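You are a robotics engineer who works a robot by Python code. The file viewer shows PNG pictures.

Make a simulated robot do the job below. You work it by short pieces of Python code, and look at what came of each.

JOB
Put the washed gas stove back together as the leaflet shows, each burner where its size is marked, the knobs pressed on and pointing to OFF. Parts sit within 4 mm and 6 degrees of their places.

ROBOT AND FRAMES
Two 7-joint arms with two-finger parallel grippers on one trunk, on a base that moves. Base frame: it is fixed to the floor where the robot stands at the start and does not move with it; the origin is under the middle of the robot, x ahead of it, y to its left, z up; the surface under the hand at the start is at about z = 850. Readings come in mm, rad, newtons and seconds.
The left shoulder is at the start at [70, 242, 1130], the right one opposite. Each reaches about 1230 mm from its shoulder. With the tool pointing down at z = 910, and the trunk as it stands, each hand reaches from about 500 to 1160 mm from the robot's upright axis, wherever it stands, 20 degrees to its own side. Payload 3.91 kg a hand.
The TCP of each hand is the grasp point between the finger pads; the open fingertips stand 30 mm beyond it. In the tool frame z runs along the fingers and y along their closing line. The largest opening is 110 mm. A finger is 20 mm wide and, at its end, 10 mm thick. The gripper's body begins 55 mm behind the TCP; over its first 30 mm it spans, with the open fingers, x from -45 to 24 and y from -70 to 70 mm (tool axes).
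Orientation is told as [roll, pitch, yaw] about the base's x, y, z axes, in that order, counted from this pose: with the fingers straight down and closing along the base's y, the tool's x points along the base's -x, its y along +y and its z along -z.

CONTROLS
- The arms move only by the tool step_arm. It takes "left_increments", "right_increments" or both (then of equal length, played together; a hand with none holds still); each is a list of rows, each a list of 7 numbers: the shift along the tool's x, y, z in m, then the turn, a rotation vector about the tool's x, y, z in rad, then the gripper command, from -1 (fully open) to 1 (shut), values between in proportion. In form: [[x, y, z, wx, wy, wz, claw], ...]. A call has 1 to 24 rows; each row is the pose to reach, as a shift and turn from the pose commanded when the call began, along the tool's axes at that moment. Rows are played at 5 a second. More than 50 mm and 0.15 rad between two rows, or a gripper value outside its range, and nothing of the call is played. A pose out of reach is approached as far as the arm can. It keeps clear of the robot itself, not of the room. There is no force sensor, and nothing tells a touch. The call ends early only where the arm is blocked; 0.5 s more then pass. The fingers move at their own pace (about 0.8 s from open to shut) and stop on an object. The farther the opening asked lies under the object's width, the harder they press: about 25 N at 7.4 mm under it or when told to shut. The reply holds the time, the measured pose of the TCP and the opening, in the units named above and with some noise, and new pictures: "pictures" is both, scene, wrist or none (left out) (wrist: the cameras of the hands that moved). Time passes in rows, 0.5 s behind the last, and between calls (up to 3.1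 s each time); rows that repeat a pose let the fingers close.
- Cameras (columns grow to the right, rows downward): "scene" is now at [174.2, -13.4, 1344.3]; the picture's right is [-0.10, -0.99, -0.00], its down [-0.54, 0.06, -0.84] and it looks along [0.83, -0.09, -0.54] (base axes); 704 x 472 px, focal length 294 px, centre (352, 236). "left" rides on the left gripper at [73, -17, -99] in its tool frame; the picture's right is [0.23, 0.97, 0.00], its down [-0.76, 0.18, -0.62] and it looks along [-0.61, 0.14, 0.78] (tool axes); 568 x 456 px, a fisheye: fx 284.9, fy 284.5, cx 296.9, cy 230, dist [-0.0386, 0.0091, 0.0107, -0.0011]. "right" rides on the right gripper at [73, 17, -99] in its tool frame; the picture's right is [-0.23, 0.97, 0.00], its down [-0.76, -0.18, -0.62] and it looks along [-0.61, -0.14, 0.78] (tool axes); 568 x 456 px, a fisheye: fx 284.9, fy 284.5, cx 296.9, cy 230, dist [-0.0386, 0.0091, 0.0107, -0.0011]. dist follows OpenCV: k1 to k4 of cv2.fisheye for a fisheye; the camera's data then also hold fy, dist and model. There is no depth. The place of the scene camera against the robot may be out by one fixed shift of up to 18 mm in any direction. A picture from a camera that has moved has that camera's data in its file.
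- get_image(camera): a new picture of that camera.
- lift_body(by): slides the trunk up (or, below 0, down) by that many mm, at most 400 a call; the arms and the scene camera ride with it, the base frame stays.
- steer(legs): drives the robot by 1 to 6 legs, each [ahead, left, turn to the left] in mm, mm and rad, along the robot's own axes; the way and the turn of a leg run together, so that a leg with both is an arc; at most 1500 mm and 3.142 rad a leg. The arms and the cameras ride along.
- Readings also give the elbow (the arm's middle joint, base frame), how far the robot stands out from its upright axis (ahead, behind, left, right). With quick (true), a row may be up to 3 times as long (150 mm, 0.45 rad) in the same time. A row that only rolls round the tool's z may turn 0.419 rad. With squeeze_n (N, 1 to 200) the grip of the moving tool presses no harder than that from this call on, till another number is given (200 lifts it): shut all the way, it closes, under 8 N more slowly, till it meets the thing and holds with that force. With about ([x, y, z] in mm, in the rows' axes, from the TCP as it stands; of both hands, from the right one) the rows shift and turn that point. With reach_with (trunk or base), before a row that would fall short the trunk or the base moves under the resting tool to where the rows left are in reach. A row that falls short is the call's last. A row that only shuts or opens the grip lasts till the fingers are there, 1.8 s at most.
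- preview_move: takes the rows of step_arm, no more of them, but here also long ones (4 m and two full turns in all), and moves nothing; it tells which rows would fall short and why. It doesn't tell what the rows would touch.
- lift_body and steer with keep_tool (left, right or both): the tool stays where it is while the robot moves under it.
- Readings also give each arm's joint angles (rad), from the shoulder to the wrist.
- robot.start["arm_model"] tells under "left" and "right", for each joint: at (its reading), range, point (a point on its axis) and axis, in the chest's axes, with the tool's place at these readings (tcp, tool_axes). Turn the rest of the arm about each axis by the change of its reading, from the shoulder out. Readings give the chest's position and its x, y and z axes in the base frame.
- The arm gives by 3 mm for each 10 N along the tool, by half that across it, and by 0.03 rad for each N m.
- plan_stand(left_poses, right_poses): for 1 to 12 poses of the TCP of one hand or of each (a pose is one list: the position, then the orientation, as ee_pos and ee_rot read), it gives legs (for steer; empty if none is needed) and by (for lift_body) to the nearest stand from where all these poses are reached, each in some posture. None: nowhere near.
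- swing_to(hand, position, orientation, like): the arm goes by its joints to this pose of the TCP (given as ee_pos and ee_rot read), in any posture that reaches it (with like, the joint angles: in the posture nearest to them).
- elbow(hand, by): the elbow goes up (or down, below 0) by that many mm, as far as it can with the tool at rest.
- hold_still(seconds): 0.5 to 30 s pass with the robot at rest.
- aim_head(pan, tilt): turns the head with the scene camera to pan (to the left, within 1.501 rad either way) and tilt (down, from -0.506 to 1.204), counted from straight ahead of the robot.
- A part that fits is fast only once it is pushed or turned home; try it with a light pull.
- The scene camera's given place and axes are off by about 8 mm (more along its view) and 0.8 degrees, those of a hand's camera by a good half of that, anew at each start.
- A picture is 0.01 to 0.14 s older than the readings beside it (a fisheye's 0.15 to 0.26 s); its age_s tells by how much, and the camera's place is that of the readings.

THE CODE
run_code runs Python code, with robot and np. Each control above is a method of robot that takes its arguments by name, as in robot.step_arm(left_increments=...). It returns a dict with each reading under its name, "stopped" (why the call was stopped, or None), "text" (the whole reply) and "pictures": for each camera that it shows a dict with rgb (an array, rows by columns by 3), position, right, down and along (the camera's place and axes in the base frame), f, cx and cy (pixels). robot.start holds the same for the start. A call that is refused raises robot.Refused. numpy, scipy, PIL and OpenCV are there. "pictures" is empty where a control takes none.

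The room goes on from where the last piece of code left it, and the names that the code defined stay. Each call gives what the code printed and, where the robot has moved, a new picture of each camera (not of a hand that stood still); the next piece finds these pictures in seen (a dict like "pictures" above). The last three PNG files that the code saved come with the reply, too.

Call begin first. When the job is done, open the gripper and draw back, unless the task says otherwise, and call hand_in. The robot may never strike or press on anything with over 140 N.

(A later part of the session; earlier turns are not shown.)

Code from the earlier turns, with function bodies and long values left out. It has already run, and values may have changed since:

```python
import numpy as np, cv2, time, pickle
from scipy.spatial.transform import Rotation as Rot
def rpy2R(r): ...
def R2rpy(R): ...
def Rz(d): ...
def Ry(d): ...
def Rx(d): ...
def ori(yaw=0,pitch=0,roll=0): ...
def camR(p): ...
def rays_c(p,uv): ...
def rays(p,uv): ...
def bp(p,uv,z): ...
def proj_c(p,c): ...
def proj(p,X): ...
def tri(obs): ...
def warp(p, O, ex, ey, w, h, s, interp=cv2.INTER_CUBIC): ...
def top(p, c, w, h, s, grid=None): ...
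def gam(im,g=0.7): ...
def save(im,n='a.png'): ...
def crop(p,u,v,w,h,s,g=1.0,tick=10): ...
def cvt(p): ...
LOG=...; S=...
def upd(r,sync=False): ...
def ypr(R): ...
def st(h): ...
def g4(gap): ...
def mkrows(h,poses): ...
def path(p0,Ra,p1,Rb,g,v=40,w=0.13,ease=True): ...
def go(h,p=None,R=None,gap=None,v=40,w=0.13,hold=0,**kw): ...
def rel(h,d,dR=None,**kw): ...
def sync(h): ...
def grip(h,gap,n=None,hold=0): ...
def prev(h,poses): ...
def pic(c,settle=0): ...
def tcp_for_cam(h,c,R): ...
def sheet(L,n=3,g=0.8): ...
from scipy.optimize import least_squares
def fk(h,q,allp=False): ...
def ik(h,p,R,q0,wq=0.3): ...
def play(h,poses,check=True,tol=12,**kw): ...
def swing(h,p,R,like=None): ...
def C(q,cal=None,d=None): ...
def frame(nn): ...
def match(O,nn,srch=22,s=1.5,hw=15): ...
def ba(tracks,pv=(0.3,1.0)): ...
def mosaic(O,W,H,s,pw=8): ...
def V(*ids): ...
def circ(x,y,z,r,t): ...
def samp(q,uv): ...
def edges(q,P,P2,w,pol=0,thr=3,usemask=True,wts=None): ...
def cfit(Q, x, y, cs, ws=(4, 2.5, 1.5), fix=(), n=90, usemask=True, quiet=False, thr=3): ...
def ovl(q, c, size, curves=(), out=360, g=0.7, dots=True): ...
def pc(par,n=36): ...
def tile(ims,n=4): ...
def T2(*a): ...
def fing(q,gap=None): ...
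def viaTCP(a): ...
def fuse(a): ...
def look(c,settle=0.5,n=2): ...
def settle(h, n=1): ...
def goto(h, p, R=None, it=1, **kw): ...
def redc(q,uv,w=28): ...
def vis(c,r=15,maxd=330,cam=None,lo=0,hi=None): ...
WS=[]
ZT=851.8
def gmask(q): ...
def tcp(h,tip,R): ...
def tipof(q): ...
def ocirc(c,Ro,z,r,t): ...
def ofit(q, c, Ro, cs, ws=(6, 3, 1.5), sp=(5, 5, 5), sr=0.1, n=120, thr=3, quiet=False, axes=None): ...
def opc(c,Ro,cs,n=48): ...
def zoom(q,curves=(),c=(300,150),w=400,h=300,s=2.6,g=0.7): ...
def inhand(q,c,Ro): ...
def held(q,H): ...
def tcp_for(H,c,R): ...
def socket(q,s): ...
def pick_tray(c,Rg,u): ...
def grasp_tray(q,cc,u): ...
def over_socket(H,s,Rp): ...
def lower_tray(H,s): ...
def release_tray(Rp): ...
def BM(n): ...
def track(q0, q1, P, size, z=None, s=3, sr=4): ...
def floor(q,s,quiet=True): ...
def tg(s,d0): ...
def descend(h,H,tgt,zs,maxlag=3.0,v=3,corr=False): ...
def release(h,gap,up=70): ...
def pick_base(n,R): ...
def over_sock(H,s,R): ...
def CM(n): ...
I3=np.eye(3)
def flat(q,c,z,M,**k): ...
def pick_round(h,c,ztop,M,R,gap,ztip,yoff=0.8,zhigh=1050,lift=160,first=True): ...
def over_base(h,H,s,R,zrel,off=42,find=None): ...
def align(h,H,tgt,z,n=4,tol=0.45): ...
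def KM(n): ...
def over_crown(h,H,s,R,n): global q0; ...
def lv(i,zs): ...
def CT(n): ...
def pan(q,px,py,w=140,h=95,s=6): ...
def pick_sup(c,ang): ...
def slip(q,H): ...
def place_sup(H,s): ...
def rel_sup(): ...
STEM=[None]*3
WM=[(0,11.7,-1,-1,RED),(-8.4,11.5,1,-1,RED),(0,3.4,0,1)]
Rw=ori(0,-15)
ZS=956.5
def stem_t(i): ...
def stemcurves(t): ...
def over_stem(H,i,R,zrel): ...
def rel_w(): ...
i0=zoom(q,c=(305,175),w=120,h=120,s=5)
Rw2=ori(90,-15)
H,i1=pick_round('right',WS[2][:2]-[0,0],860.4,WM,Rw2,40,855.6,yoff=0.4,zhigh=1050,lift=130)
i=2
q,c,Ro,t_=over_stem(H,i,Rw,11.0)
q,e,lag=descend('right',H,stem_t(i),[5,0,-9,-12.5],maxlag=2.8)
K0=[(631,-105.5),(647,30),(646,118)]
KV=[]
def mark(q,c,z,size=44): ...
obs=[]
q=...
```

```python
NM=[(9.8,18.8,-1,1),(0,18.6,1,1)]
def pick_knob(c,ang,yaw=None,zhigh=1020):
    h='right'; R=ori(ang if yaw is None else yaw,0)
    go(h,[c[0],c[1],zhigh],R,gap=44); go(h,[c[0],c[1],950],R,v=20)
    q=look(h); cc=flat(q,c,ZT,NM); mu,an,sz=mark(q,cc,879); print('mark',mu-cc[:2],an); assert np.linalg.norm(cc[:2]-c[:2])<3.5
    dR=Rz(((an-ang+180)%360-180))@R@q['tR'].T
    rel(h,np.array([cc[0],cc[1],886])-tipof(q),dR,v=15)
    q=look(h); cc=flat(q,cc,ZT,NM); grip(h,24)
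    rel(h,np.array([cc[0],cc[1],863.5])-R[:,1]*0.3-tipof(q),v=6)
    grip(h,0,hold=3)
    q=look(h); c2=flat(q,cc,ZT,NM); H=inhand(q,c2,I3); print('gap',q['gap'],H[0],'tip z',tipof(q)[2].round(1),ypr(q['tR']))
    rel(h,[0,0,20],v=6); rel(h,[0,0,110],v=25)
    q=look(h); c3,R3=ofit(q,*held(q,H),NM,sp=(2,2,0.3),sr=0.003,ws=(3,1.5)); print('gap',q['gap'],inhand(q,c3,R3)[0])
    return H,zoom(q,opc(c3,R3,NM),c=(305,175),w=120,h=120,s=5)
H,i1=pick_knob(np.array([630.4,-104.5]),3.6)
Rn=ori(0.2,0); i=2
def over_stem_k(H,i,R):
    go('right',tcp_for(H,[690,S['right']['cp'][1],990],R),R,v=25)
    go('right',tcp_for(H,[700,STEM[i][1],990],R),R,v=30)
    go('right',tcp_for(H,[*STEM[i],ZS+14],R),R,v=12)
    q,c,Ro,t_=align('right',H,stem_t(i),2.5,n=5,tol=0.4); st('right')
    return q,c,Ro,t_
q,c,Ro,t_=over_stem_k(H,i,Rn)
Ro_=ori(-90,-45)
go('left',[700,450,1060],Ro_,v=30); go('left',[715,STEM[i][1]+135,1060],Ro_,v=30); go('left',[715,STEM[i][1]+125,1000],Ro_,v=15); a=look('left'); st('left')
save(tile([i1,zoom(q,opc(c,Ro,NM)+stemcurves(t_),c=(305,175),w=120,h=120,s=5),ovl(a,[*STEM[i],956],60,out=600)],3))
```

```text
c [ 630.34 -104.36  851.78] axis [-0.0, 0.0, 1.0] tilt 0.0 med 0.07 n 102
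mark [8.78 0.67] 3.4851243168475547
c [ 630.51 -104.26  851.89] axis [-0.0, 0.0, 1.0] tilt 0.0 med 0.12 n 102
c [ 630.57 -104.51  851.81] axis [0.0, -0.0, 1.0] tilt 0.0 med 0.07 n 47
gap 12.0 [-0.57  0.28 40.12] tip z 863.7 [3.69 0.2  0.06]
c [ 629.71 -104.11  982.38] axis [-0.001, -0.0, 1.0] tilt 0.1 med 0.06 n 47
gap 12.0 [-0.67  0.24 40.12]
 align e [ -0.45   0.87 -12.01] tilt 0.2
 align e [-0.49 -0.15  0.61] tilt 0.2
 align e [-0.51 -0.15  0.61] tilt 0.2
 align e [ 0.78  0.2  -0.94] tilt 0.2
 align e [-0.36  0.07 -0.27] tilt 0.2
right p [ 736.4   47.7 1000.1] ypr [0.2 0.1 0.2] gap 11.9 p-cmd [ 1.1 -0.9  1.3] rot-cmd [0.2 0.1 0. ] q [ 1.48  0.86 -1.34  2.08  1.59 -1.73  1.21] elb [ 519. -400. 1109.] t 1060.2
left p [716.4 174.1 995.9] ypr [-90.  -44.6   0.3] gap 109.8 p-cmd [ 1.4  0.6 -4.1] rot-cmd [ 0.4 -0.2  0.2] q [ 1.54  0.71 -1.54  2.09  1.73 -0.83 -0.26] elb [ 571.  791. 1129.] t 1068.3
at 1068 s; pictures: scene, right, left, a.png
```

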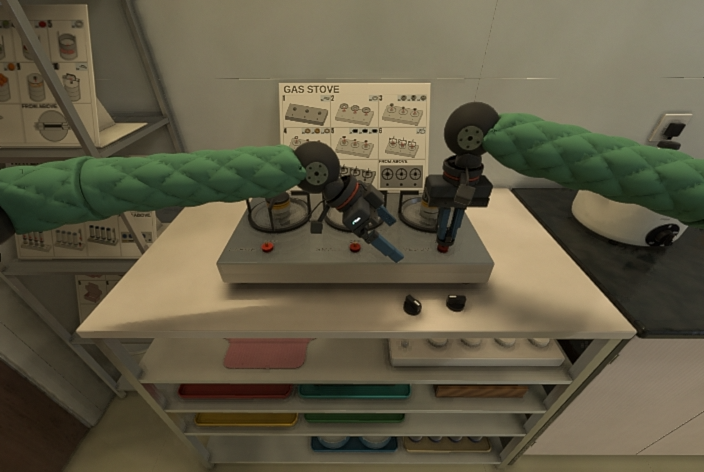

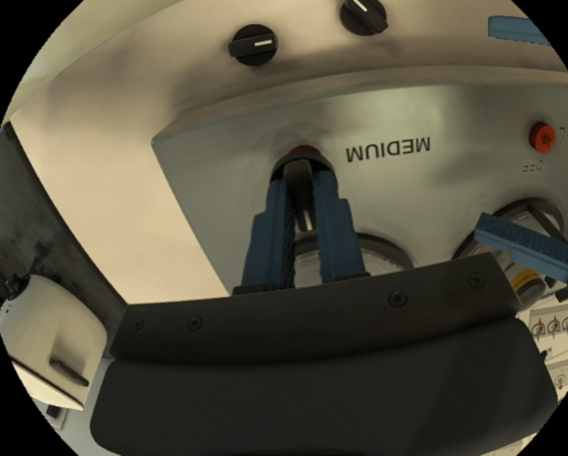

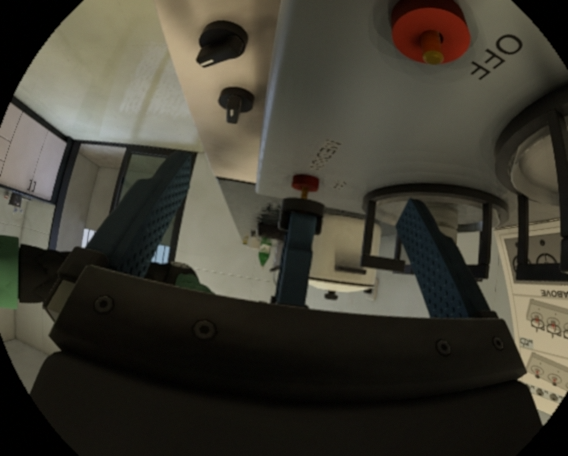

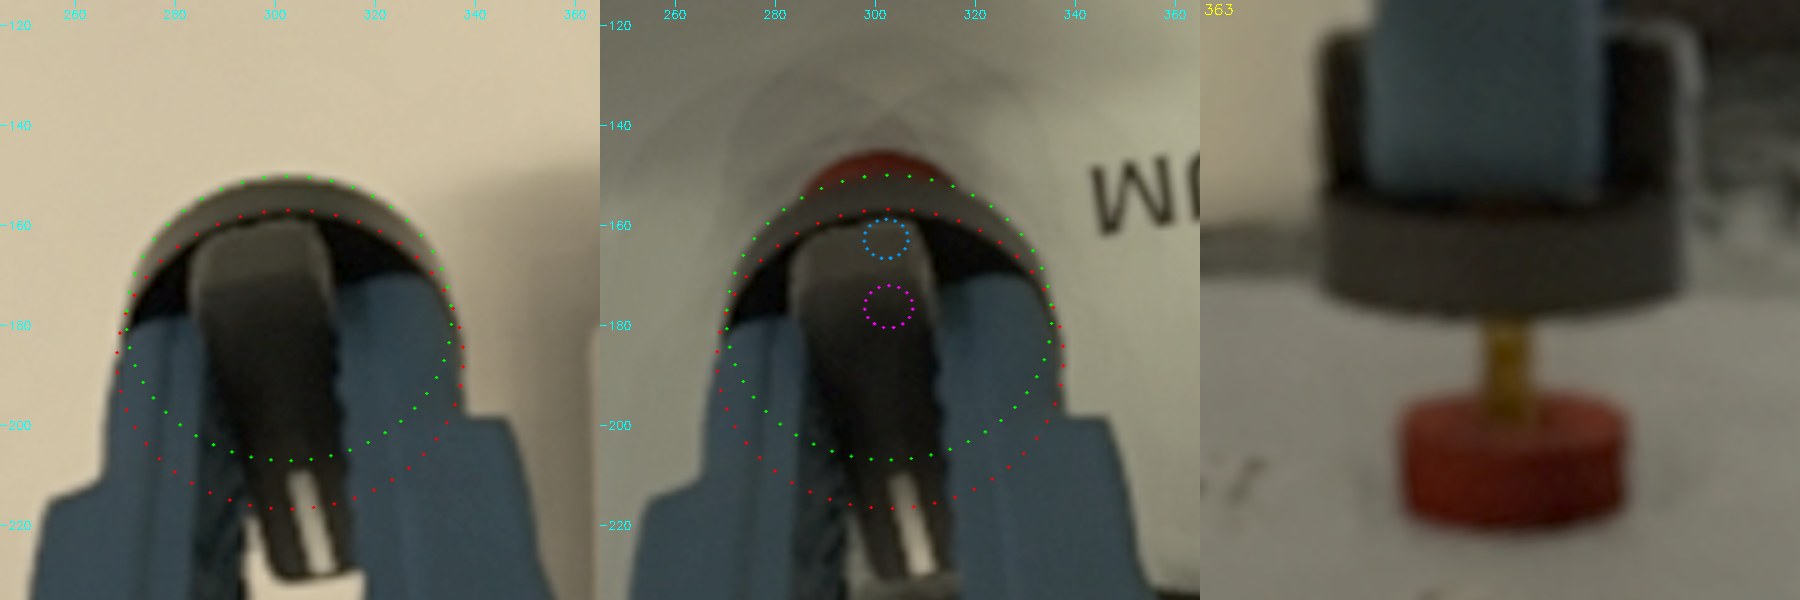

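```python
rel('right',[-0.3,0,0])
q,e,lag=descend('right',H,stem_t(i),[-1,-3.5,-6,-9,-11.5,-13.5],maxlag=3.0,v=2.5)
a=look('left'); save(tile([zoom(q,opc(*held(q,H),NM),c=(305,175),w=120,h=120,s=5),ovl(a,[*STEM[i],956],60,out=600)],2))
```

```text
want -1.0 rel [ 0.12  0.45 -1.73] lag -0.7 gap 11.9 tilt 0.3
 want -3.5 rel [-0.03  0.31 -3.93] lag -0.4 gap 11.9 tilt 0.3
 want -6.0 rel [ 0.18  0.5  -7.04] lag -1.0 gap 11.9 tilt 0.2
 want -9.0 rel [-0.17 -0.21 -8.62] lag 0.4 gap 11.9 tilt 0.3
 want -11.5 rel [ -0.07   0.11 -10.85] lag 0.7 gap 11.9 tilt 0.2
 want -13.5 rel [ -0.1    0.1  -10.87] lag 2.6 gap 11.9 tilt 0.2
at 1078 s; pictures: scene, right, a.png
```

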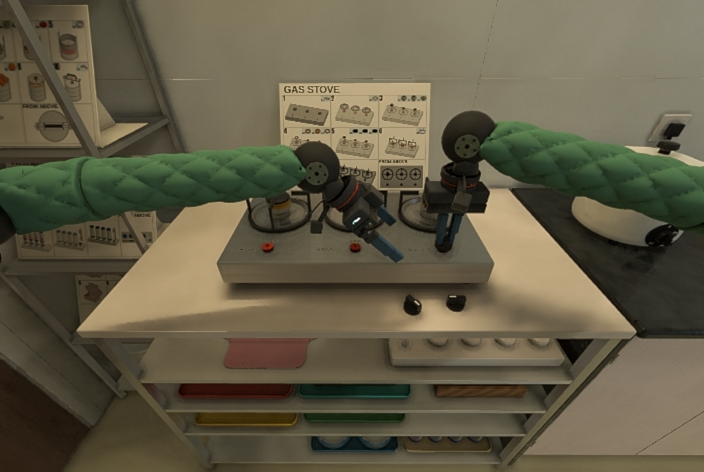

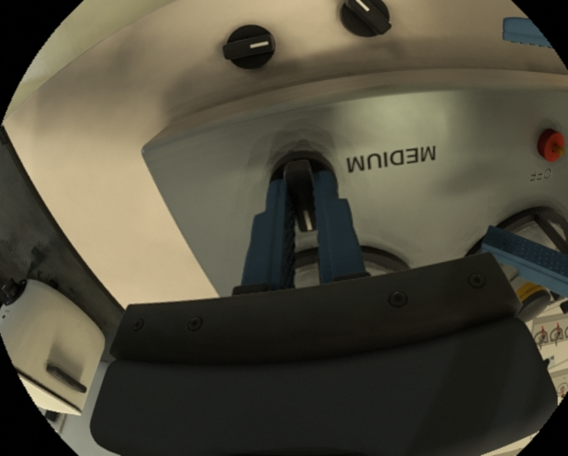

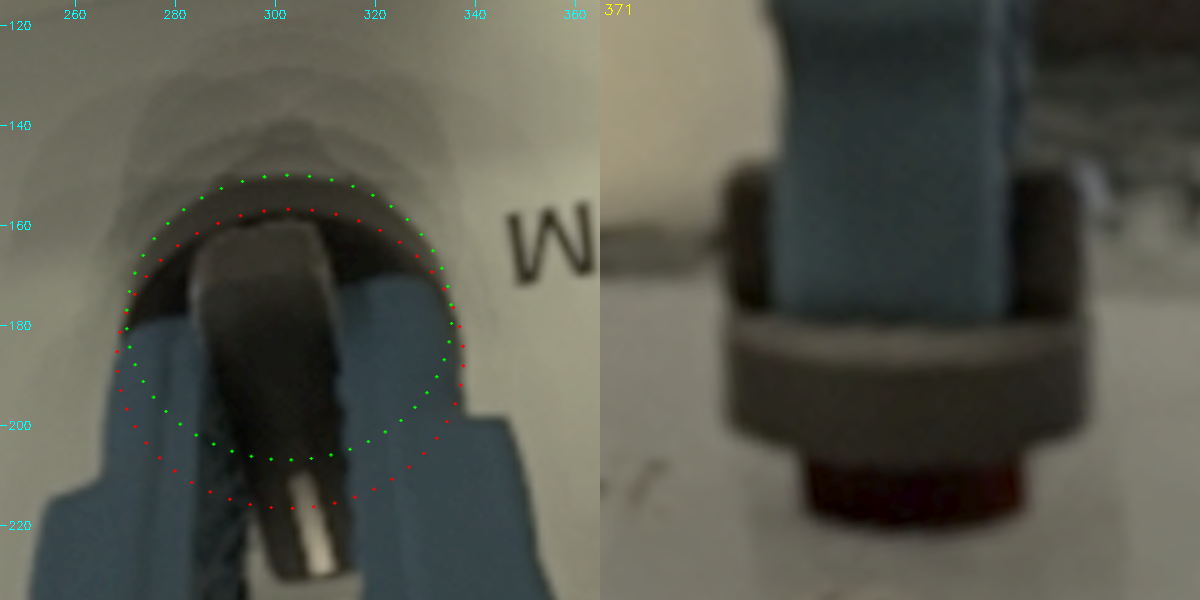

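```python
def probe(H,i,zs):
    # zs: commanded heights relative to the present command
    p0=S['right']['cp'].copy(); out=[]
    for z in zs:
        go('right',p0+[0,0,z],v=2.5)
        q=look('right'); c,Ro=held(q,H); t_=stem_t(i)(q); c3,_=ofit(q,c,Ro,NM,sp=(2,2,0.05),sr=0.001,ws=(3,1.5),quiet=True)
        uv=proj(q,np.r_[t_[:2]+[0,66],936.5])
        print(' cmd %+.1f'%z,'rel',(c-t_).round(2),'word px',uv.round(2),'slip',(c3-c).round(2),'gap',q['gap'])
    return q
q=probe(H,i,[-2.5,-5,0,2.6,4.6,5.6])
a=look('left'); save(ovl(a,[*STEM[i],956],60,out=600))
```

```text
cmd -2.5 rel [ -0.04   0.15 -10.89] word px [408.18 155.88] slip [-0.06 -0.02  0.  ] gap 11.9
 cmd -5.0 rel [ -0.33  -0.03 -10.32] word px [408.1  155.83] slip [-0.07 -0.    0.  ] gap 11.9
 cmd +0.0 rel [ -0.3   -0.02 -10.33] word px [408.09 155.79] slip [-0.07 -0.    0.  ] gap 11.9
 cmd +2.6 rel [ -0.3   -0.02 -10.33] word px [408.09 155.8 ] slip [-0.07  0.02  0.  ] gap 11.9
 cmd +4.6 rel [ -0.3   -0.02 -10.34] word px [408.09 155.81] slip [-0.06  0.01  0.  ] gap 11.9
 cmd +5.6 rel [ -0.29  -0.02 -10.34] word px [408.1  155.82] slip [-0.07 -0.    0.  ] gap 11.9
at 1084 s; pictures: scene, a.png
```

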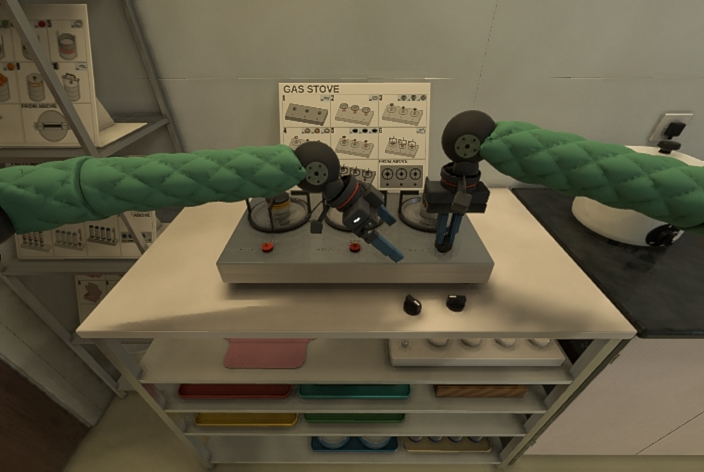

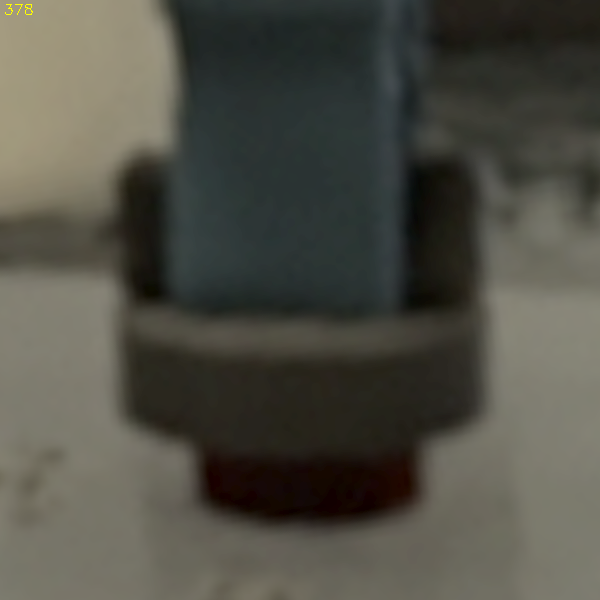

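```python
def rel_k():
    rel('right',[0,0,-3]); grip('right',30,hold=2); rel('right',[0,0,30],v=8); rel('right',[-20,0,35],v=20)
rel_k()
def observer(i):
    go('left',[715,S['left']['cp'][1],1050],Ro_,v=20); go('left',[715,STEM[i][1]+135,1050],Ro_,v=30); go('left',[715,STEM[i][1]+130,1008],Ro_,v=15)
go('left',[715,S['left']['cp'][1],1050],Ro_,v=20); go('left',[715,480,1050],Ro_,v=30)
go('right',[790,STEM[2][1]-17,1070],ori(0,0),gap=110); q=look('right'); print(mark(q,STEM[2],973)); i0=gam(top(q,[*STEM[2],973],75,75,8,10),0.6)
go('right',[680,26,1050],ori(45,0),gap=44)
H,i1=pick_knob(np.array([653.5,26.5]),87,zhigh=1040)
go('right',[660,60,1030],Rn,v=25)
i=1; q,c,Ro,t_=over_stem_k(H,i,Rn)
observer(i); a=look('left')
save(tile([i0,zoom(q,opc(c,Ro,NM)+stemcurves(t_),c=(305,175),w=120,h=120,s=5),ovl(a,[*STEM[i],956],60,out=600)],3))
```

```text
(array([745.8 ,  48.61]), np.float64(0.2160521199813265), array([ 2.22, 12.29]))
c [651.83  26.48 851.89] axis [-0.0, -0.0, 1.0] tilt 0.0 med 0.13 n 103
mark [0.35 9.02] 86.40062747830964
right p [653.7  26.4 933.5] ypr [86.8 -0.6 -3.6] gap 44.0 p-cmd [ 0.6 -0.9 20.1] rot-cmd [ 0.3 -3.7  0.2] q [ 1.3   0.97 -1.33  2.29  1.4  -1.65 -0.23] elb [ 464. -442. 1078.] t 1104.0
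t: 1104.0
left_ee_pos: [851.4, 134.5, 1049.3]
left_ee_rot: [0.006, -0.781, -2.009]
left_finger_gap: 109.8
left_joint angles: [1.457, 1.223, -1.375, 2.086, 2.119, -1.087, -0.826]
left_elbow: [733.0, 72
Traceback (most recent call last):
  File "code88", line 10, in <module>
    H,i1=pick_knob(np.array([653.5,26.5]),87,zhigh=1040)
         ~~~~~~~~~^^^^^^^^^^^^^^^^^^^^^^^^^^^^^^^^^^^^^^
  File "code85", line 8, in pick_knob
    rel(h,np.array([cc[0],cc[1],886])-tipof(q),dR,v=15)
    ~~~^^^^^^^^^^^^^^^^^^^^^^^^^^^^^^^^^^^^^^^^^^^^^^^^
RuntimeError: stopped or off by 20.1 mm 3.7 deg
at 1104 s; pictures: scene, right, left
```

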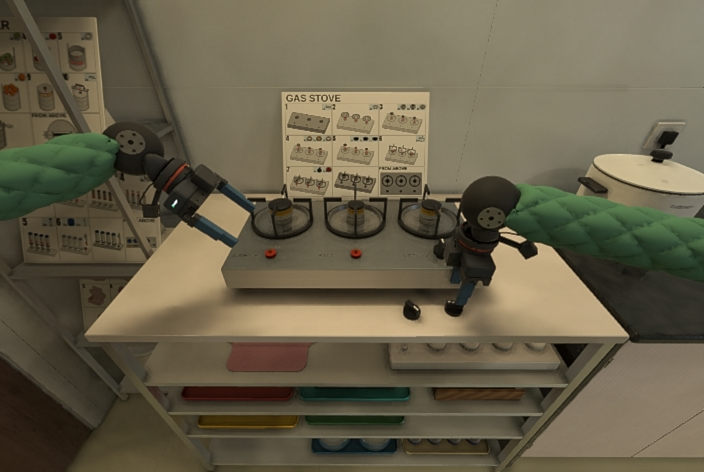

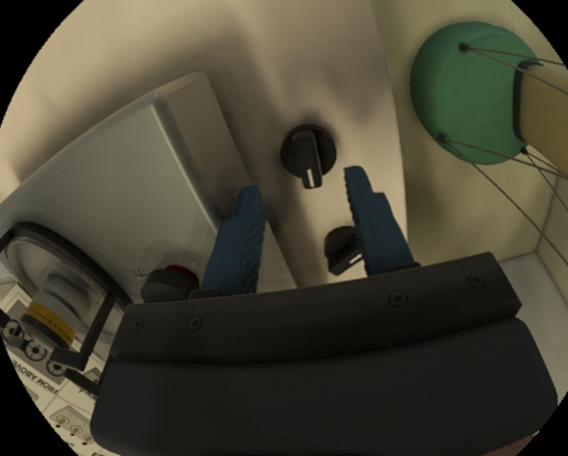

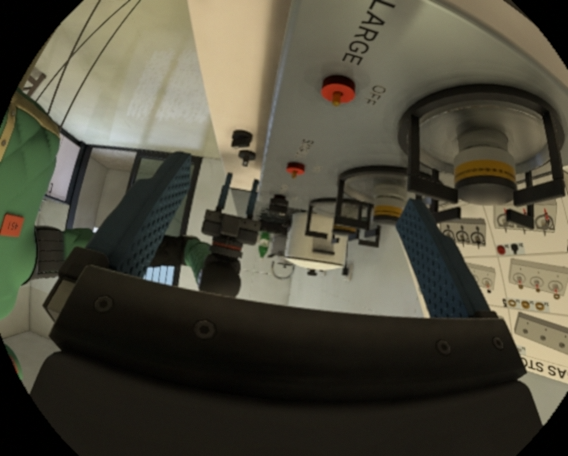

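```python
r=robot.step_arm(right_increments=[[0,0,-z/1000,0,0,0,g4(44)] for z in(15,30,50,70,90,100)]); upd(r,'right'); st('right')
upd(robot.hold_still(seconds=0.5),'right')
go('right',[760,31,1070],ori(0,0),gap=110); st('right')
ims=[]
for i in(2,1):
    go('right',[790,STEM[i][1]-17,1070],ori(0,0)); q=look('right'); print('stove shift at stem',i,stem_t(i)(q)[:2]-STEM[i])
    ims.append(gam(top(q,[760,STEM[i][1]+20,936.5],180,150,4,20)))
    if i==2: print(mark(q,STEM[2],973))
save(tile(ims,2))
```

```text
right p [ 652.9   26.4 1012.6] ypr [86.8  0.1 -0.2] gap 44.1 p-cmd [0. 0. 0.] rot-cmd [0. 0. 0.] q [ 1.39  0.96 -1.26  2.27  1.59 -1.76 -0.21] elb [ 480. -436. 1114.] t 1105.7
right p [ 760.7   31.3 1070.5] ypr [-0.2  0.3 -0.1] gap 109.7 p-cmd [0.7 0.3 0.5] rot-cmd [-0.1  0.3 -0.2] q [ 1.5   0.85 -1.28  2.01  1.63 -1.8   1.16] elb [ 523. -402. 1150.] t 1109.5
stove shift at stem 2 [-0.04 -0.93]
(array([745.18,  47.64]), np.float64(0.16110751603733478), array([ 2.28, 12.25]))
stove shift at stem 1 [ 1.06 -0.07]
at 1113 s; pictures: scene, right, a.png
```

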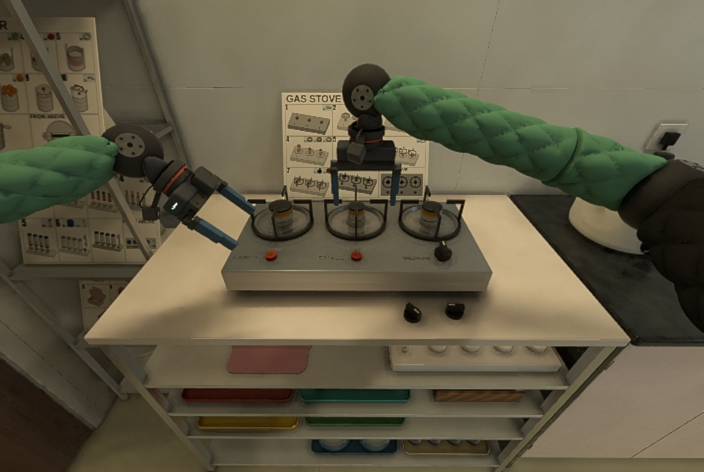

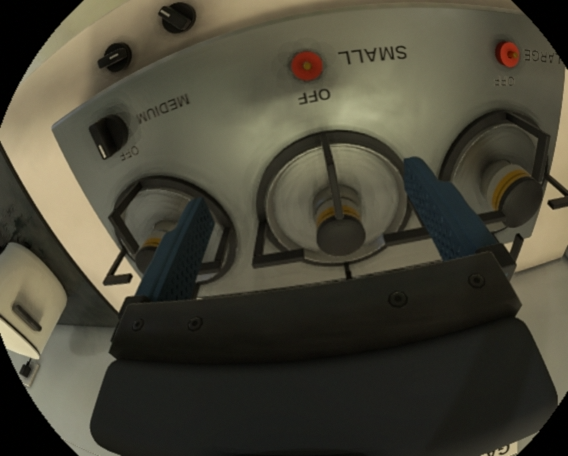

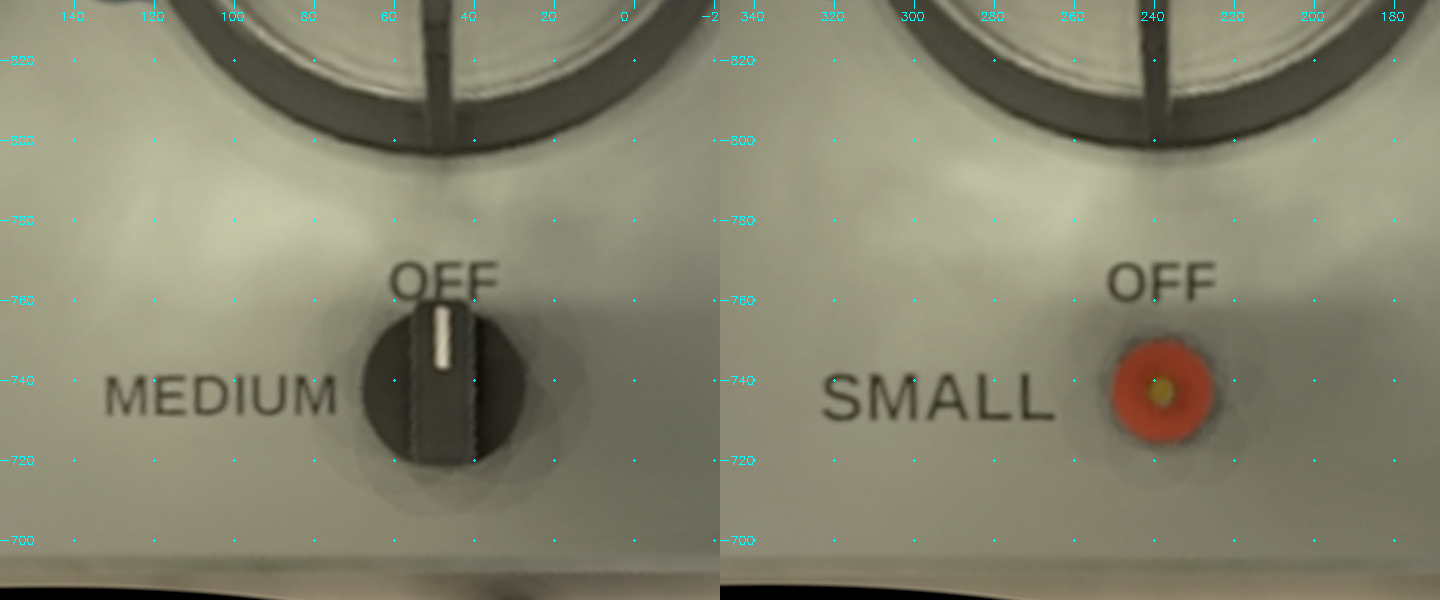

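```python
h='right'; c=np.array([651.8,26.5]); R=ori(-3.6,-6)
go(h,[640,26,1050],R,gap=54); go(h,[648,26.5,955],R,v=15)
q=look(h); cc=flat(q,c,ZT,NM); mu,an,sz=mark(q,cc,879); print(an)
rel(h,np.array([cc[0],cc[1],890])-tipof(q),v=10,tol=6)
q=look(h); cc=flat(q,cc,ZT,NM); print(tipof(q))
rel(h,np.array([cc[0],cc[1],866])-tipof(q),v=5,tol=6)
grip(h,0,hold=3)
q=look(h); c2=flat(q,cc,ZT,NM); H=inhand(q,c2,I3); print('gap',q['gap'],H[0]); off=q['tp'][2]-S[h]['cp'][2]
rel(h,[-5,0,20],v=6); rel(h,[-10,0,100],v=25)
go(h,tcp_for(H,[650,-170,970],R),R,v=30)
R2_=Rz(-86.4)@R
go(h,tcp_for(H,[660,-190,900],R2_),R2_,v=15,w=0.12); st(h)
q=look(h); c3,_=ofit(q,*held(q,H),NM,sp=(2,2,0.3),sr=0.003,ws=(3,1.5)); print(inhand(q,c3,I3)[0],q['gap'])
```

```text
c [653.87  26.05 851.91] axis [-0.0, 0.0, 1.0] tilt 0.0 med 0.19 n 94
86.75345761532868
c [653.52  25.7  851.91] axis [-0.0, 0.0, 1.0] tilt 0.0 med 0.18 n 87
[654.84  26.13 888.89]
c [653.09  26.7  851.83] axis [0.0, 0.0, 1.0] tilt 0.0 med 0.12 n 66
gap 35.9 [ 0.57  0.27 42.75]
right p [ 659.3 -185.2  943.6] ypr [-90.2  -5.8  -0.2] gap 35.9 p-cmd [-0.5  0.9  1. ] rot-cmd [ 0.2  0.2 -0.2] q [ 1.23  1.31 -1.26  2.21  1.42 -1.68  2.46] elb [ 307. -531. 1118.] t 1133.2
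c [ 659.87 -190.36  900.95] axis [0.003, 0.003, 1.0] tilt 0.2 med 0.08 n 66
[ 0.52  0.24 42.69] 35.9
at 1134 s; pictures: scene, right
```

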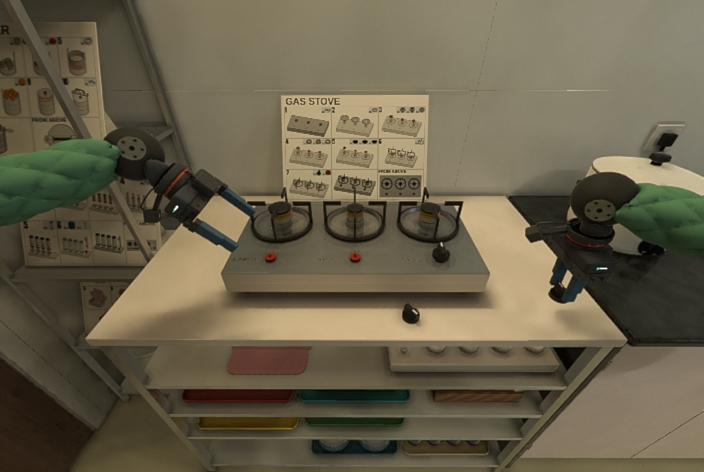

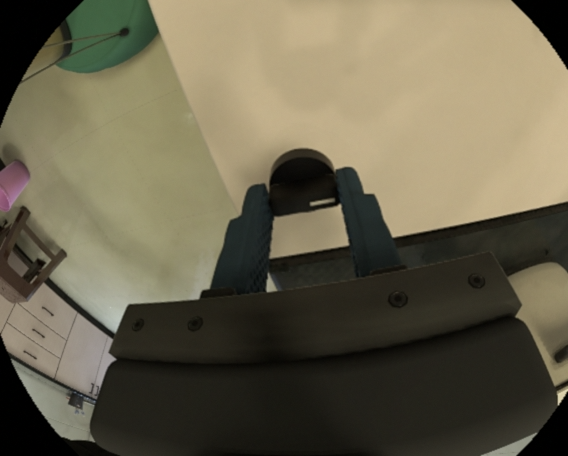

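```python
rel(h,[0,0,ZT+6-c3[2]],v=10); rel(h,[0,0,-6.8],v=3); grip(h,54,hold=2); rel(h,[0,0,25],v=8); rel(h,[0,0,70],v=25)
H,i1=pick_knob(np.array([659.9,-190.3]),0.3,zhigh=1000)
rel('right',[0,0,20])
def over_stem_k(H,i,R):
    go('right',tcp_for(H,[675,S['right']['cp'][1],1005],R),R,v=25)
    go('right',tcp_for(H,[680,STEM[i][1],1005],R),R,v=30)
    go('right',tcp_for(H,[*STEM[i],ZS+14],R),R,v=12)
    q,c,Ro,t_=align('right',H,stem_t(i),2.5,n=5,tol=0.4); st('right')
    return q,c,Ro,t_
i=1; q,c,Ro,t_=over_stem_k(H,i,Rn)
observer(i); a=look('left')
save(tile([zoom(q,opc(c,Ro,NM)+stemcurves(t_),c=(305,175),w=120,h=120,s=5),ovl(a,[*STEM[i],956],60,out=600)],2))
```

```text
c [ 659.92 -188.65  851.79] axis [-0.0, -0.0, 1.0] tilt 0.0 med 0.07 n 103
mark [8.8  0.07] -0.18944472609446558
c [ 659.28 -188.86  851.84] axis [-0.0, 0.0, 1.0] tilt 0.0 med 0.08 n 103
c [ 659.41 -189.43  851.81] axis [0.0, -0.0, 1.0] tilt 0.0 med 0.10 n 46
gap 11.8 [-0.08  0.4  39.42] tip z 863.0 [-0.05 -0.12  0.14]
c [ 659.91 -189.88  982.  ] axis [0.001, -0.001, 1.0] tilt 0.1 med 0.08 n 46
gap 11.8 [-0.15  0.4  39.41]
 align e [ -1.07  -0.4  -12.57] tilt 0.2
 align e [-0.83 -0.68  1.46] tilt 0.2
 align e [ 0.24  0.49 -0.6 ] tilt 0.2
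 align e [ 0.31 -0.02 -0.66] tilt 0.2
right p [736.1 239.2 999.7] ypr [0.  0.1 0.1] gap 11.7 p-cmd [2.3 1.3 1.2] rot-cmd [ 0.1  0.1 -0.2] q [ 1.46  0.52 -1.39  1.97  1.52 -1.72  1.45] elb [ 628. -254. 1123.] t 1167.5
at 1171 s; pictures: scene, right, left, a.png
```

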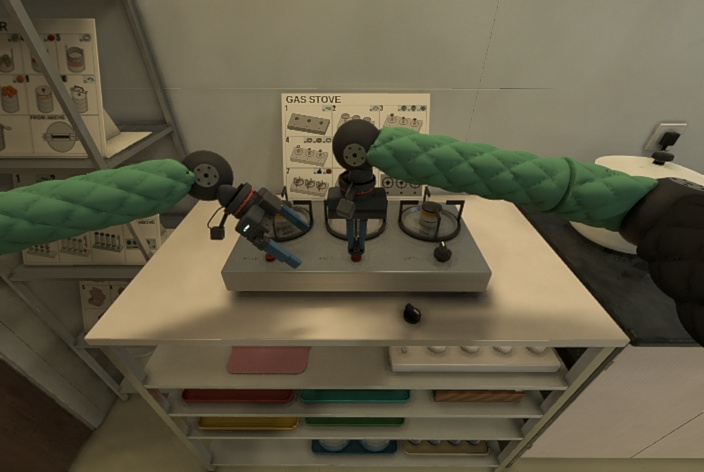

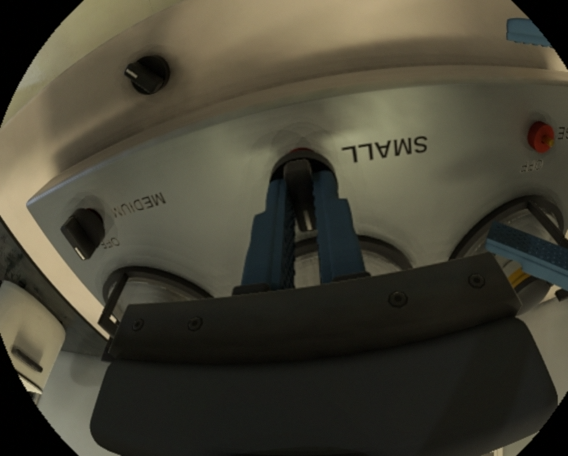

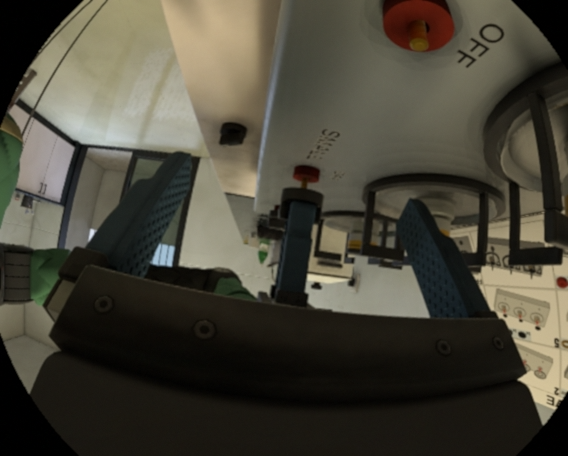

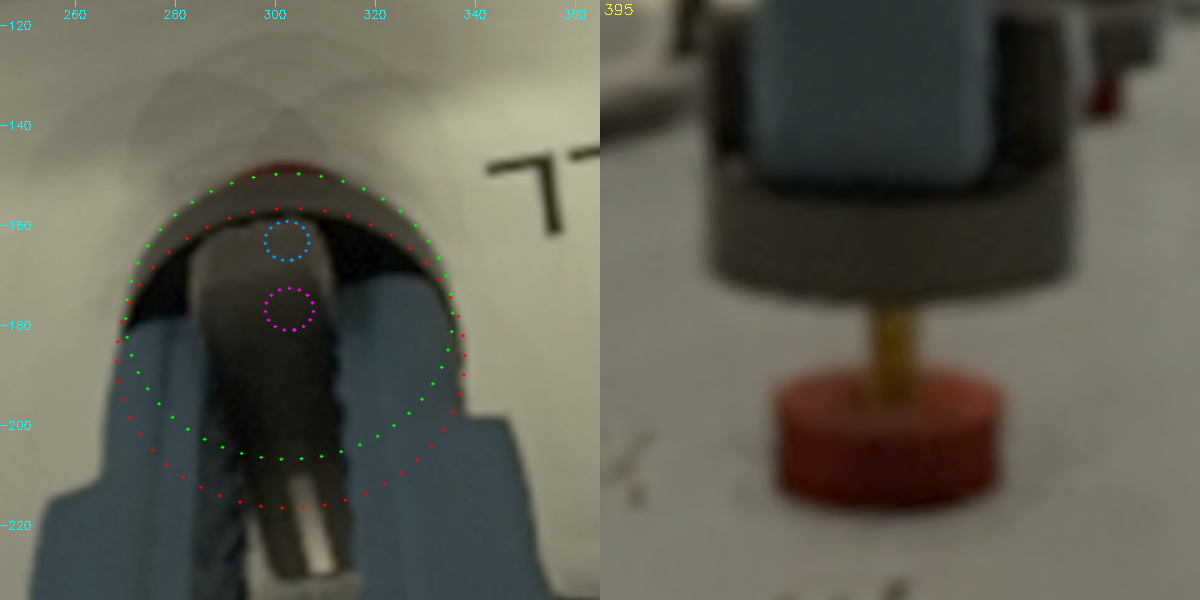

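```python
q,e,lag=descend('right',H,stem_t(i),[-1,-3.5,-7,-11,-13.5],maxlag=3.2,v=2.5)
assert e[2]<-9.5
q=probe(H,i,[-2.5,-5,0,2.6,4.6,5.6])
a=look('left'); save(ovl(a,[*STEM[i],956],60,out=600))
```

```text
want -1.0 rel [-0.13  0.04 -0.49] lag 0.5 gap 11.7 tilt 0.3
 want -3.5 rel [ 0.1   0.05 -2.78] lag 0.7 gap 11.7 tilt 0.2
 want -7.0 rel [-0.16 -0.16 -6.01] lag 1.0 gap 11.7 tilt 0.2
 want -11.0 rel [-0.46  0.04 -9.94] lag 1.1 gap 11.7 tilt 0.3
 want -13.5 rel [-0.47  0.04 -9.92] lag 3.6 gap 11.7 tilt 0.2
 cmd -2.5 rel [-0.48  0.05 -9.91] word px [408.47 155.18] slip [-0.03 -0.09  0.  ] gap 11.7
 cmd -5.0 rel [-0.59 -0.07 -9.61] word px [408.46 155.14] slip [-0.04 -0.11  0.  ] gap 11.7
 cmd +0.0 rel [-0.58 -0.06 -9.62] word px [408.47 155.14] slip [-0.03 -0.1   0.  ] gap 11.7
 cmd +2.6 rel [-0.57 -0.06 -9.63] word px [408.47 155.14] slip [-0.01 -0.1   0.  ] gap 11.7
 cmd +4.6 rel [-0.57 -0.05 -9.63] word px [408.46 155.13] slip [-0.05 -0.1   0.  ] gap 11.7
 cmd +5.6 rel [-0.32 -0.04 -6.66] word px [406.78 152.79] slip [-0.01 -0.09  0.  ] gap 11.7
at 1186 s; pictures: scene, right, a.png
```

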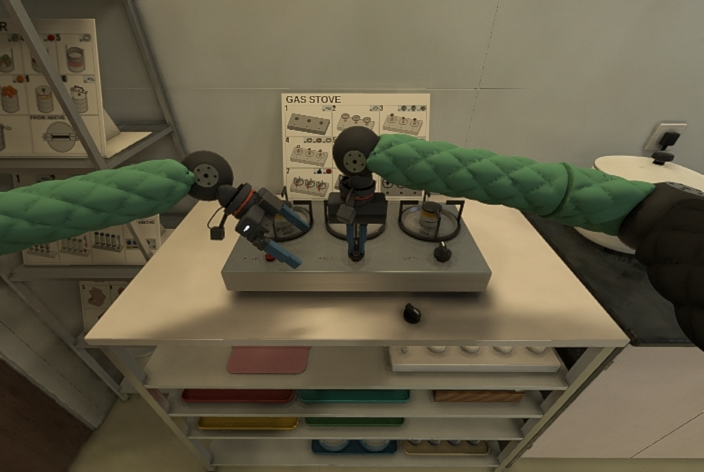

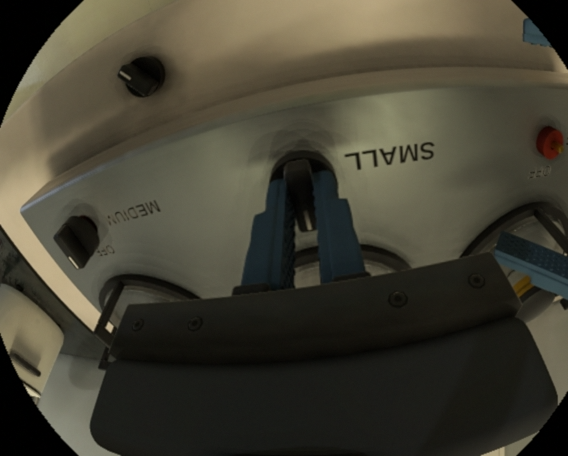

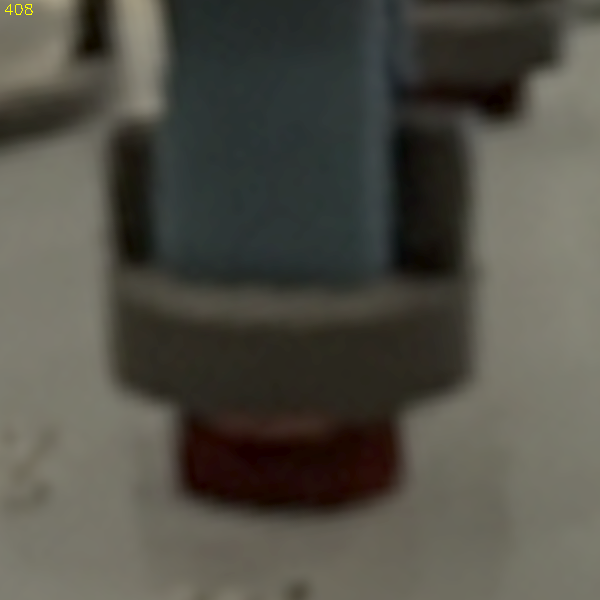

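```python
q=probe(H,i,[-2,-4,-7,-11,-3,-1.3,-10,-3])
a=look('left'); save(ovl(a,[*STEM[i],956],60,out=600))
```

```text
cmd -2.0 rel [-0.25 -0.2  -9.49] word px [408.58 154.53] slip [-0.04 -0.14  0.  ] gap 11.7
 cmd -4.0 rel [ -0.02  -0.11 -10.79] word px [409.14 155.05] slip [-0.04 -0.09  0.  ] gap 11.7
 cmd -7.0 rel [ -0.06  -0.17 -10.84] word px [409.18 155.08] slip [-0.02 -0.12  0.  ] gap 11.7
 cmd -11.0 rel [  0.05  -0.07 -10.9 ] word px [409.09 155.08] slip [-0.05 -0.1   0.  ] gap 11.7
 cmd -3.0 rel [  0.11  -0.06 -10.81] word px [408.97 154.83] slip [-0.03 -0.08  0.  ] gap 11.7
 cmd -1.3 rel [-0.6  -0.08 -9.38] word px [408.3  154.97] slip [-0.03 -0.1   0.  ] gap 11.7
 cmd -10.0 rel [ -0.65  -0.33 -10.58] word px [409.27 155.82] slip [-0.02 -0.09  0.  ] gap 11.7
 cmd -3.0 rel [-0.49 -0.49 -9.59] word px [409.01 154.91] slip [-0.03 -0.08  0.  ] gap 11.7
at 1197 s; pictures: scene, a.png
```

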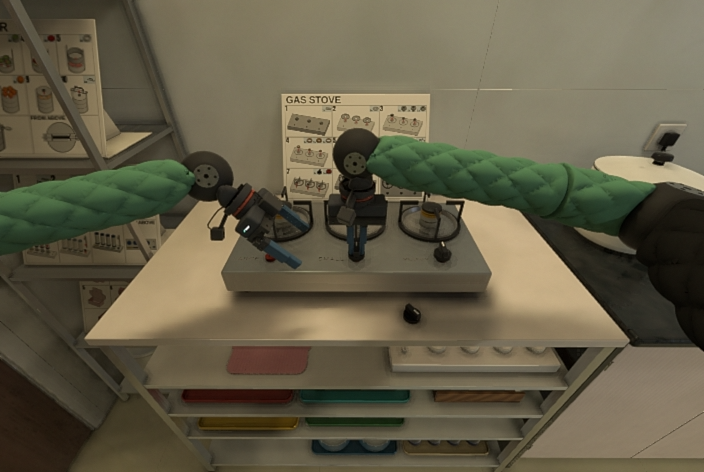

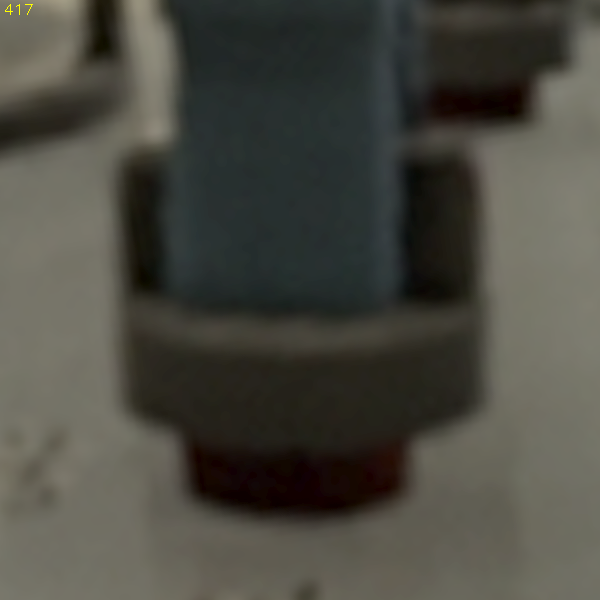

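```python
def relpose(qa,qb,pts,w=22):
    # motion of the hand from picture qa to qb, from patches round known points
    ga,gb=[cv2.GaussianBlur(cv2.cvtColor(q['rgb'],cv2.COLOR_RGB2GRAY),(0,0),0.7) for q in(qa,qb)]
    u=proj(qa,np.array(pts)).astype(np.float32); ok=(u[:,0]>8)&(u[:,0]<560)&(u[:,1]>8); u=u[ok]; P=np.array(pts)[ok]
    v,stt,_=cv2.calcOpticalFlowPyrLK(ga,gb,u[:,None],None,winSize=(w,w),maxLevel=2); v=v[:,0]
    def f(x):
        Rr=Rot.from_rotvec(x[3:]/1000).as_matrix(); o=dict(qa); c0=qa['tp']+qa['tR'][:,2]*40
        o['position']=c0+Rr@(qa['position']-c0)+x[:3]
        for k in('right','down','along'): o[k]=Rr@qa[k]
        return np.r_[(proj(o,P)-v).ravel()/0.07,x[3:]/3]
    s=least_squares(f,np.zeros(6),loss='soft_l1'); return s.x,np.abs(s.fun).mean()*0.07
def lm(i):
    y=STEM[i][1]; P=[[735,y+d,936.5] for d in(38,55,75)]+[[800,y+45,940],[800,y-45,940]]
    for j in(i-1,i+1):
        if 0<=j<3: P+=[[735,STEM[j][1],955]]
    if i<2: P+=[[735,STEM[i+1][1]+d,936.5] for d in(45,70)]
    if i>0: P+=[[763,STEM[i-1][1],936.5]]
    return P
ids=[a['id'] for a in LOG[396:417] if a['cam']=='right']; qa=C(LOG[401])
for k in ids:
    x_,res=relpose(qa,C(LOG[k]),lm(1)+[[644,117.5,865],[692,-47,936]]); print(k,'cmd z %.1f'%(LOG[k]['cp'][2]-LOG[401]['cp'][2]),x_.round(2),'%.2f'%res)
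```

```text
396 cmd z 16.7 [ 0.41  0.18 13.48  1.85 12.71 -1.35] 1.64
397 cmd z 12.5 [ 0.69  0.11  9.06  1.19 11.39 -0.45] 1.44
398 cmd z 10.0 [ 0.63  0.01  6.93  1.33  7.71 -0.73] 0.59
399 cmd z 6.5 [ 0.48 -0.04  3.33  0.62  6.37 -1.15] 0.49
400 cmd z 2.5 [ 0.03 -0.02 -0.02  0.2   3.55  0.25] 0.17
401 cmd z 0.0 [ 0.  0. -0. -0. -0. -0.] 0.00
402 cmd z -2.5 [ 0.02 -0.01 -0.01  0.27  0.63  0.14] 0.02
403 cmd z -5.0 [ 0.27  0.13 -0.5  -2.57  3.82 -2.33] 1.30
404 cmd z 0.0 [ 0.07  0.06 -0.11 -0.29  3.14 -0.65] 0.37
405 cmd z 2.6 [ 0.18  0.08 -0.32 -1.43  4.2  -1.86] 1.15
406 cmd z 4.6 [ 0.23  0.1  -0.34 -1.86  4.69 -1.66] 1.21
407 cmd z 5.6 [ 0.08 -0.1   3.37  1.03  4.82 -1.4 ] 0.50
409 cmd z 3.6 [ 0.34 -0.18  0.21  0.79  5.53 -0.16] 0.30
410 cmd z 1.6 [ 0.25 -0.29 -0.54  1.39 -2.31  0.3 ] 0.33
411 cmd z -1.4 [ 0.38 -0.24 -0.71  1.33  3.01  0.12] 0.23
412 cmd z -5.4 [ 0.43 -0.15 -0.79  0.71  2.1   0.28] 0.28
413 cmd z 2.6 [ 0.45 -0.18 -0.52  1.32 -2.17  0.35] 0.37
414 cmd z 4.3 [-0.35 -0.24  0.96  0.72  2.94 -0.56] 0.13
415 cmd z -4.4 [-0.12 -0.28 -0.8   1.75  3.67  0.21] 0.40
416 cmd z 2.6 [ 0.13 -0.36 -0.02  0.71  5.71 -0.26] 0.56
at 1197 s; pictures: none, as the robot has not moved
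```

```python
rel('right',[0,0,20],v=4)
q,c,Ro,t_=align('right',H,stem_t(i),2.5,n=5,tol=0.35)
n0=len(LOG)
q,e,lag=descend('right',H,stem_t(i),[-3,-7,-9,-11,-13.5],maxlag=3.2,v=2.5)
q=probe(H,i,[-2.5,-5,0,2.6,4.1,2.6])
```

```text
align e [-0.1  -0.1  -7.73] tilt 0.2
 align e [ 0.27 -0.28  0.56] tilt 0.2
 align e [ 0.29 -0.25  0.57] tilt 0.2
 align e [ 0.5   1.03 -0.64] tilt 0.2
 align e [ 0.   -0.16  0.73] tilt 0.2
 want -3.0 rel [ 0.22  0.15 -2.78] lag 0.2 gap 11.7 tilt 0.2
 want -7.0 rel [-0.24 -0.24 -6.17] lag 0.8 gap 11.7 tilt 0.2
 want -9.0 rel [ 0.2   0.   -8.72] lag 0.3 gap 11.7 tilt 0.2
 want -11.0 rel [ -0.29   0.14 -10.34] lag 0.7 gap 11.7 tilt 0.1
 want -13.5 rel [ -0.27   0.15 -10.38] lag 3.1 gap 11.7 tilt 0.1
 cmd -2.5 rel [ -0.28   0.15 -10.37] word px [408.47 155.17] slip [-0.03 -0.09  0.  ] gap 11.7
 cmd -5.0 rel [ -0.26   0.17 -10.4 ] word px [408.46 155.16] slip [-0.02 -0.09  0.  ] gap 11.7
 cmd +0.0 rel [ -0.29   0.16 -10.39] word px [408.5  155.23] slip [-0.03 -0.1   0.  ] gap 11.7
 cmd +2.6 rel [ -0.28   0.15 -10.4 ] word px [408.51 155.24] slip [-0.05 -0.1   0.  ] gap 11.7
 cmd +4.1 rel [ -0.29   0.15 -10.4 ] word px [408.51 155.25] slip [-0.04 -0.09  0.  ] gap 11.7
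 cmd +2.6 rel [ -0.3    0.14 -10.36] word px [408.51 155.24] slip [-0.05 -0.12  0.  ] gap 11.7
at 1216 s; pictures: scene
```

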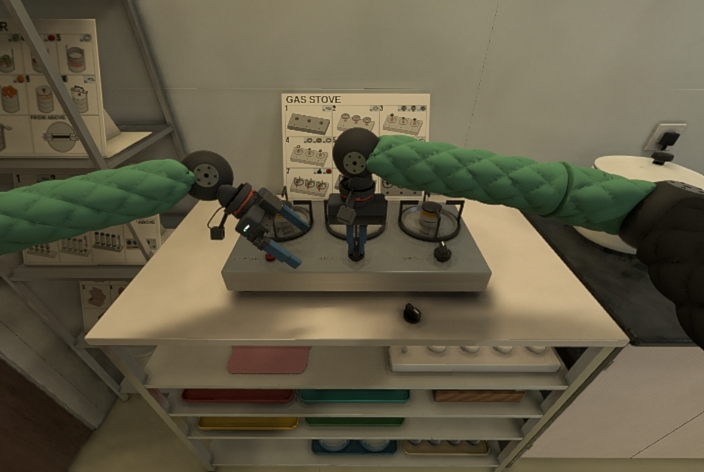

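```python
rel('right',[0,0,1.5]); rel_k()
go('left',[715,S['left']['cp'][1],1060],Ro_,v=20); go('left',[705,640,1060],Ro_,v=30)
go('right',[790,STEM[1][1]-17,1070],ori(0,0),gap=110); q=look('right'); print(mark(q,STEM[1],973))
go('right',[645,118,1060],ori(34,0),gap=34)
def pick_knob(c,ang,yaw=None,zhigh=1020,gap=34):
    h='right'; R=ori(ang if yaw is None else yaw,0)
    go(h,[c[0],c[1],zhigh],R,gap=gap); go(h,[c[0],c[1],975],R,v=15,tol=6)
    q=look(h); cc=flat(q,c,ZT,NM); mu,an,sz=mark(q,cc,879); print('mark',mu-cc[:2],an); assert np.linalg.norm(cc[:2]-c[:2])<3.5
    dR=Rz(((an-ang+180)%360-180))@R@q['tR'].T
    rel(h,np.array([cc[0],cc[1],930])-tipof(q),dR,v=10,gap=24,tol=6)
    for _ in range(4): rel(h,[0,0,-11],v=6,tol=6)
    q=look(h); cc=flat(q,cc,ZT,NM)
    rel(h,np.array([cc[0],cc[1],875])-R[:,1]*0.3-tipof(q),v=6,tol=6); rel(h,[0,0,-11.5],v=6,tol=6)
    grip(h,0,hold=3)
    q=look(h); c2=flat(q,cc,ZT,NM); H=inhand(q,c2,I3); print('gap',q['gap'],H[0],'tip z',tipof(q)[2].round(1),ypr(q['tR']))
    rel(h,[0,0,20],v=6); rel(h,[0,0,135],v=25)
    q=look(h); c3,R3=ofit(q,*held(q,H),NM,sp=(2,2,0.3),sr=0.003,ws=(3,1.5)); print('gap',q['gap'],inhand(q,c3,R3)[0])
    return H,zoom(q,opc(c3,R3,NM),c=(305,175),w=120,h=120,s=5)
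H,i1=pick_knob(np.array([644.3,117.3]),-146,yaw=34,zhigh=1040); st('right')
```

```text
(array([744.81, 239.01]), np.float64(-0.13980388824841541), array([ 2.36, 12.41]))
c [644.56 118.97 851.8 ] axis [-0.0, 0.0, 1.0] tilt 0.0 med 0.08 n 102
mark [-7.7  -5.24] -145.007198167638
c [643.74 118.74 851.85] axis [-0.0, 0.0, 1.0] tilt 0.0 med 0.13 n 67
c [643.26 118.53 851.81] axis [0.0, 0.0, 1.0] tilt 0.0 med 0.07 n 47
gap 11.8 [-0.25  0.32 39.34] tip z 862.9 [34.97  0.09 -0.01]
c [ 643.44  118.8  1006.64] axis [-0.0, 0.0, 1.0] tilt 0.0 med 0.07 n 40
gap 11.8 [-0.3   0.3  39.34]
right p [ 643.7  118.4 1045.4] ypr [35.   0.1 -0.1] gap 11.8 p-cmd [ 0.4  0.7 -0. ] rot-cmd [ 0.   0.3 -0.3] q [ 1.53  0.78 -1.36  2.25  1.65 -1.72  0.86] elb [ 551. -373. 1161.] t 1246.6
at 1247 s; pictures: scene, right, left
```

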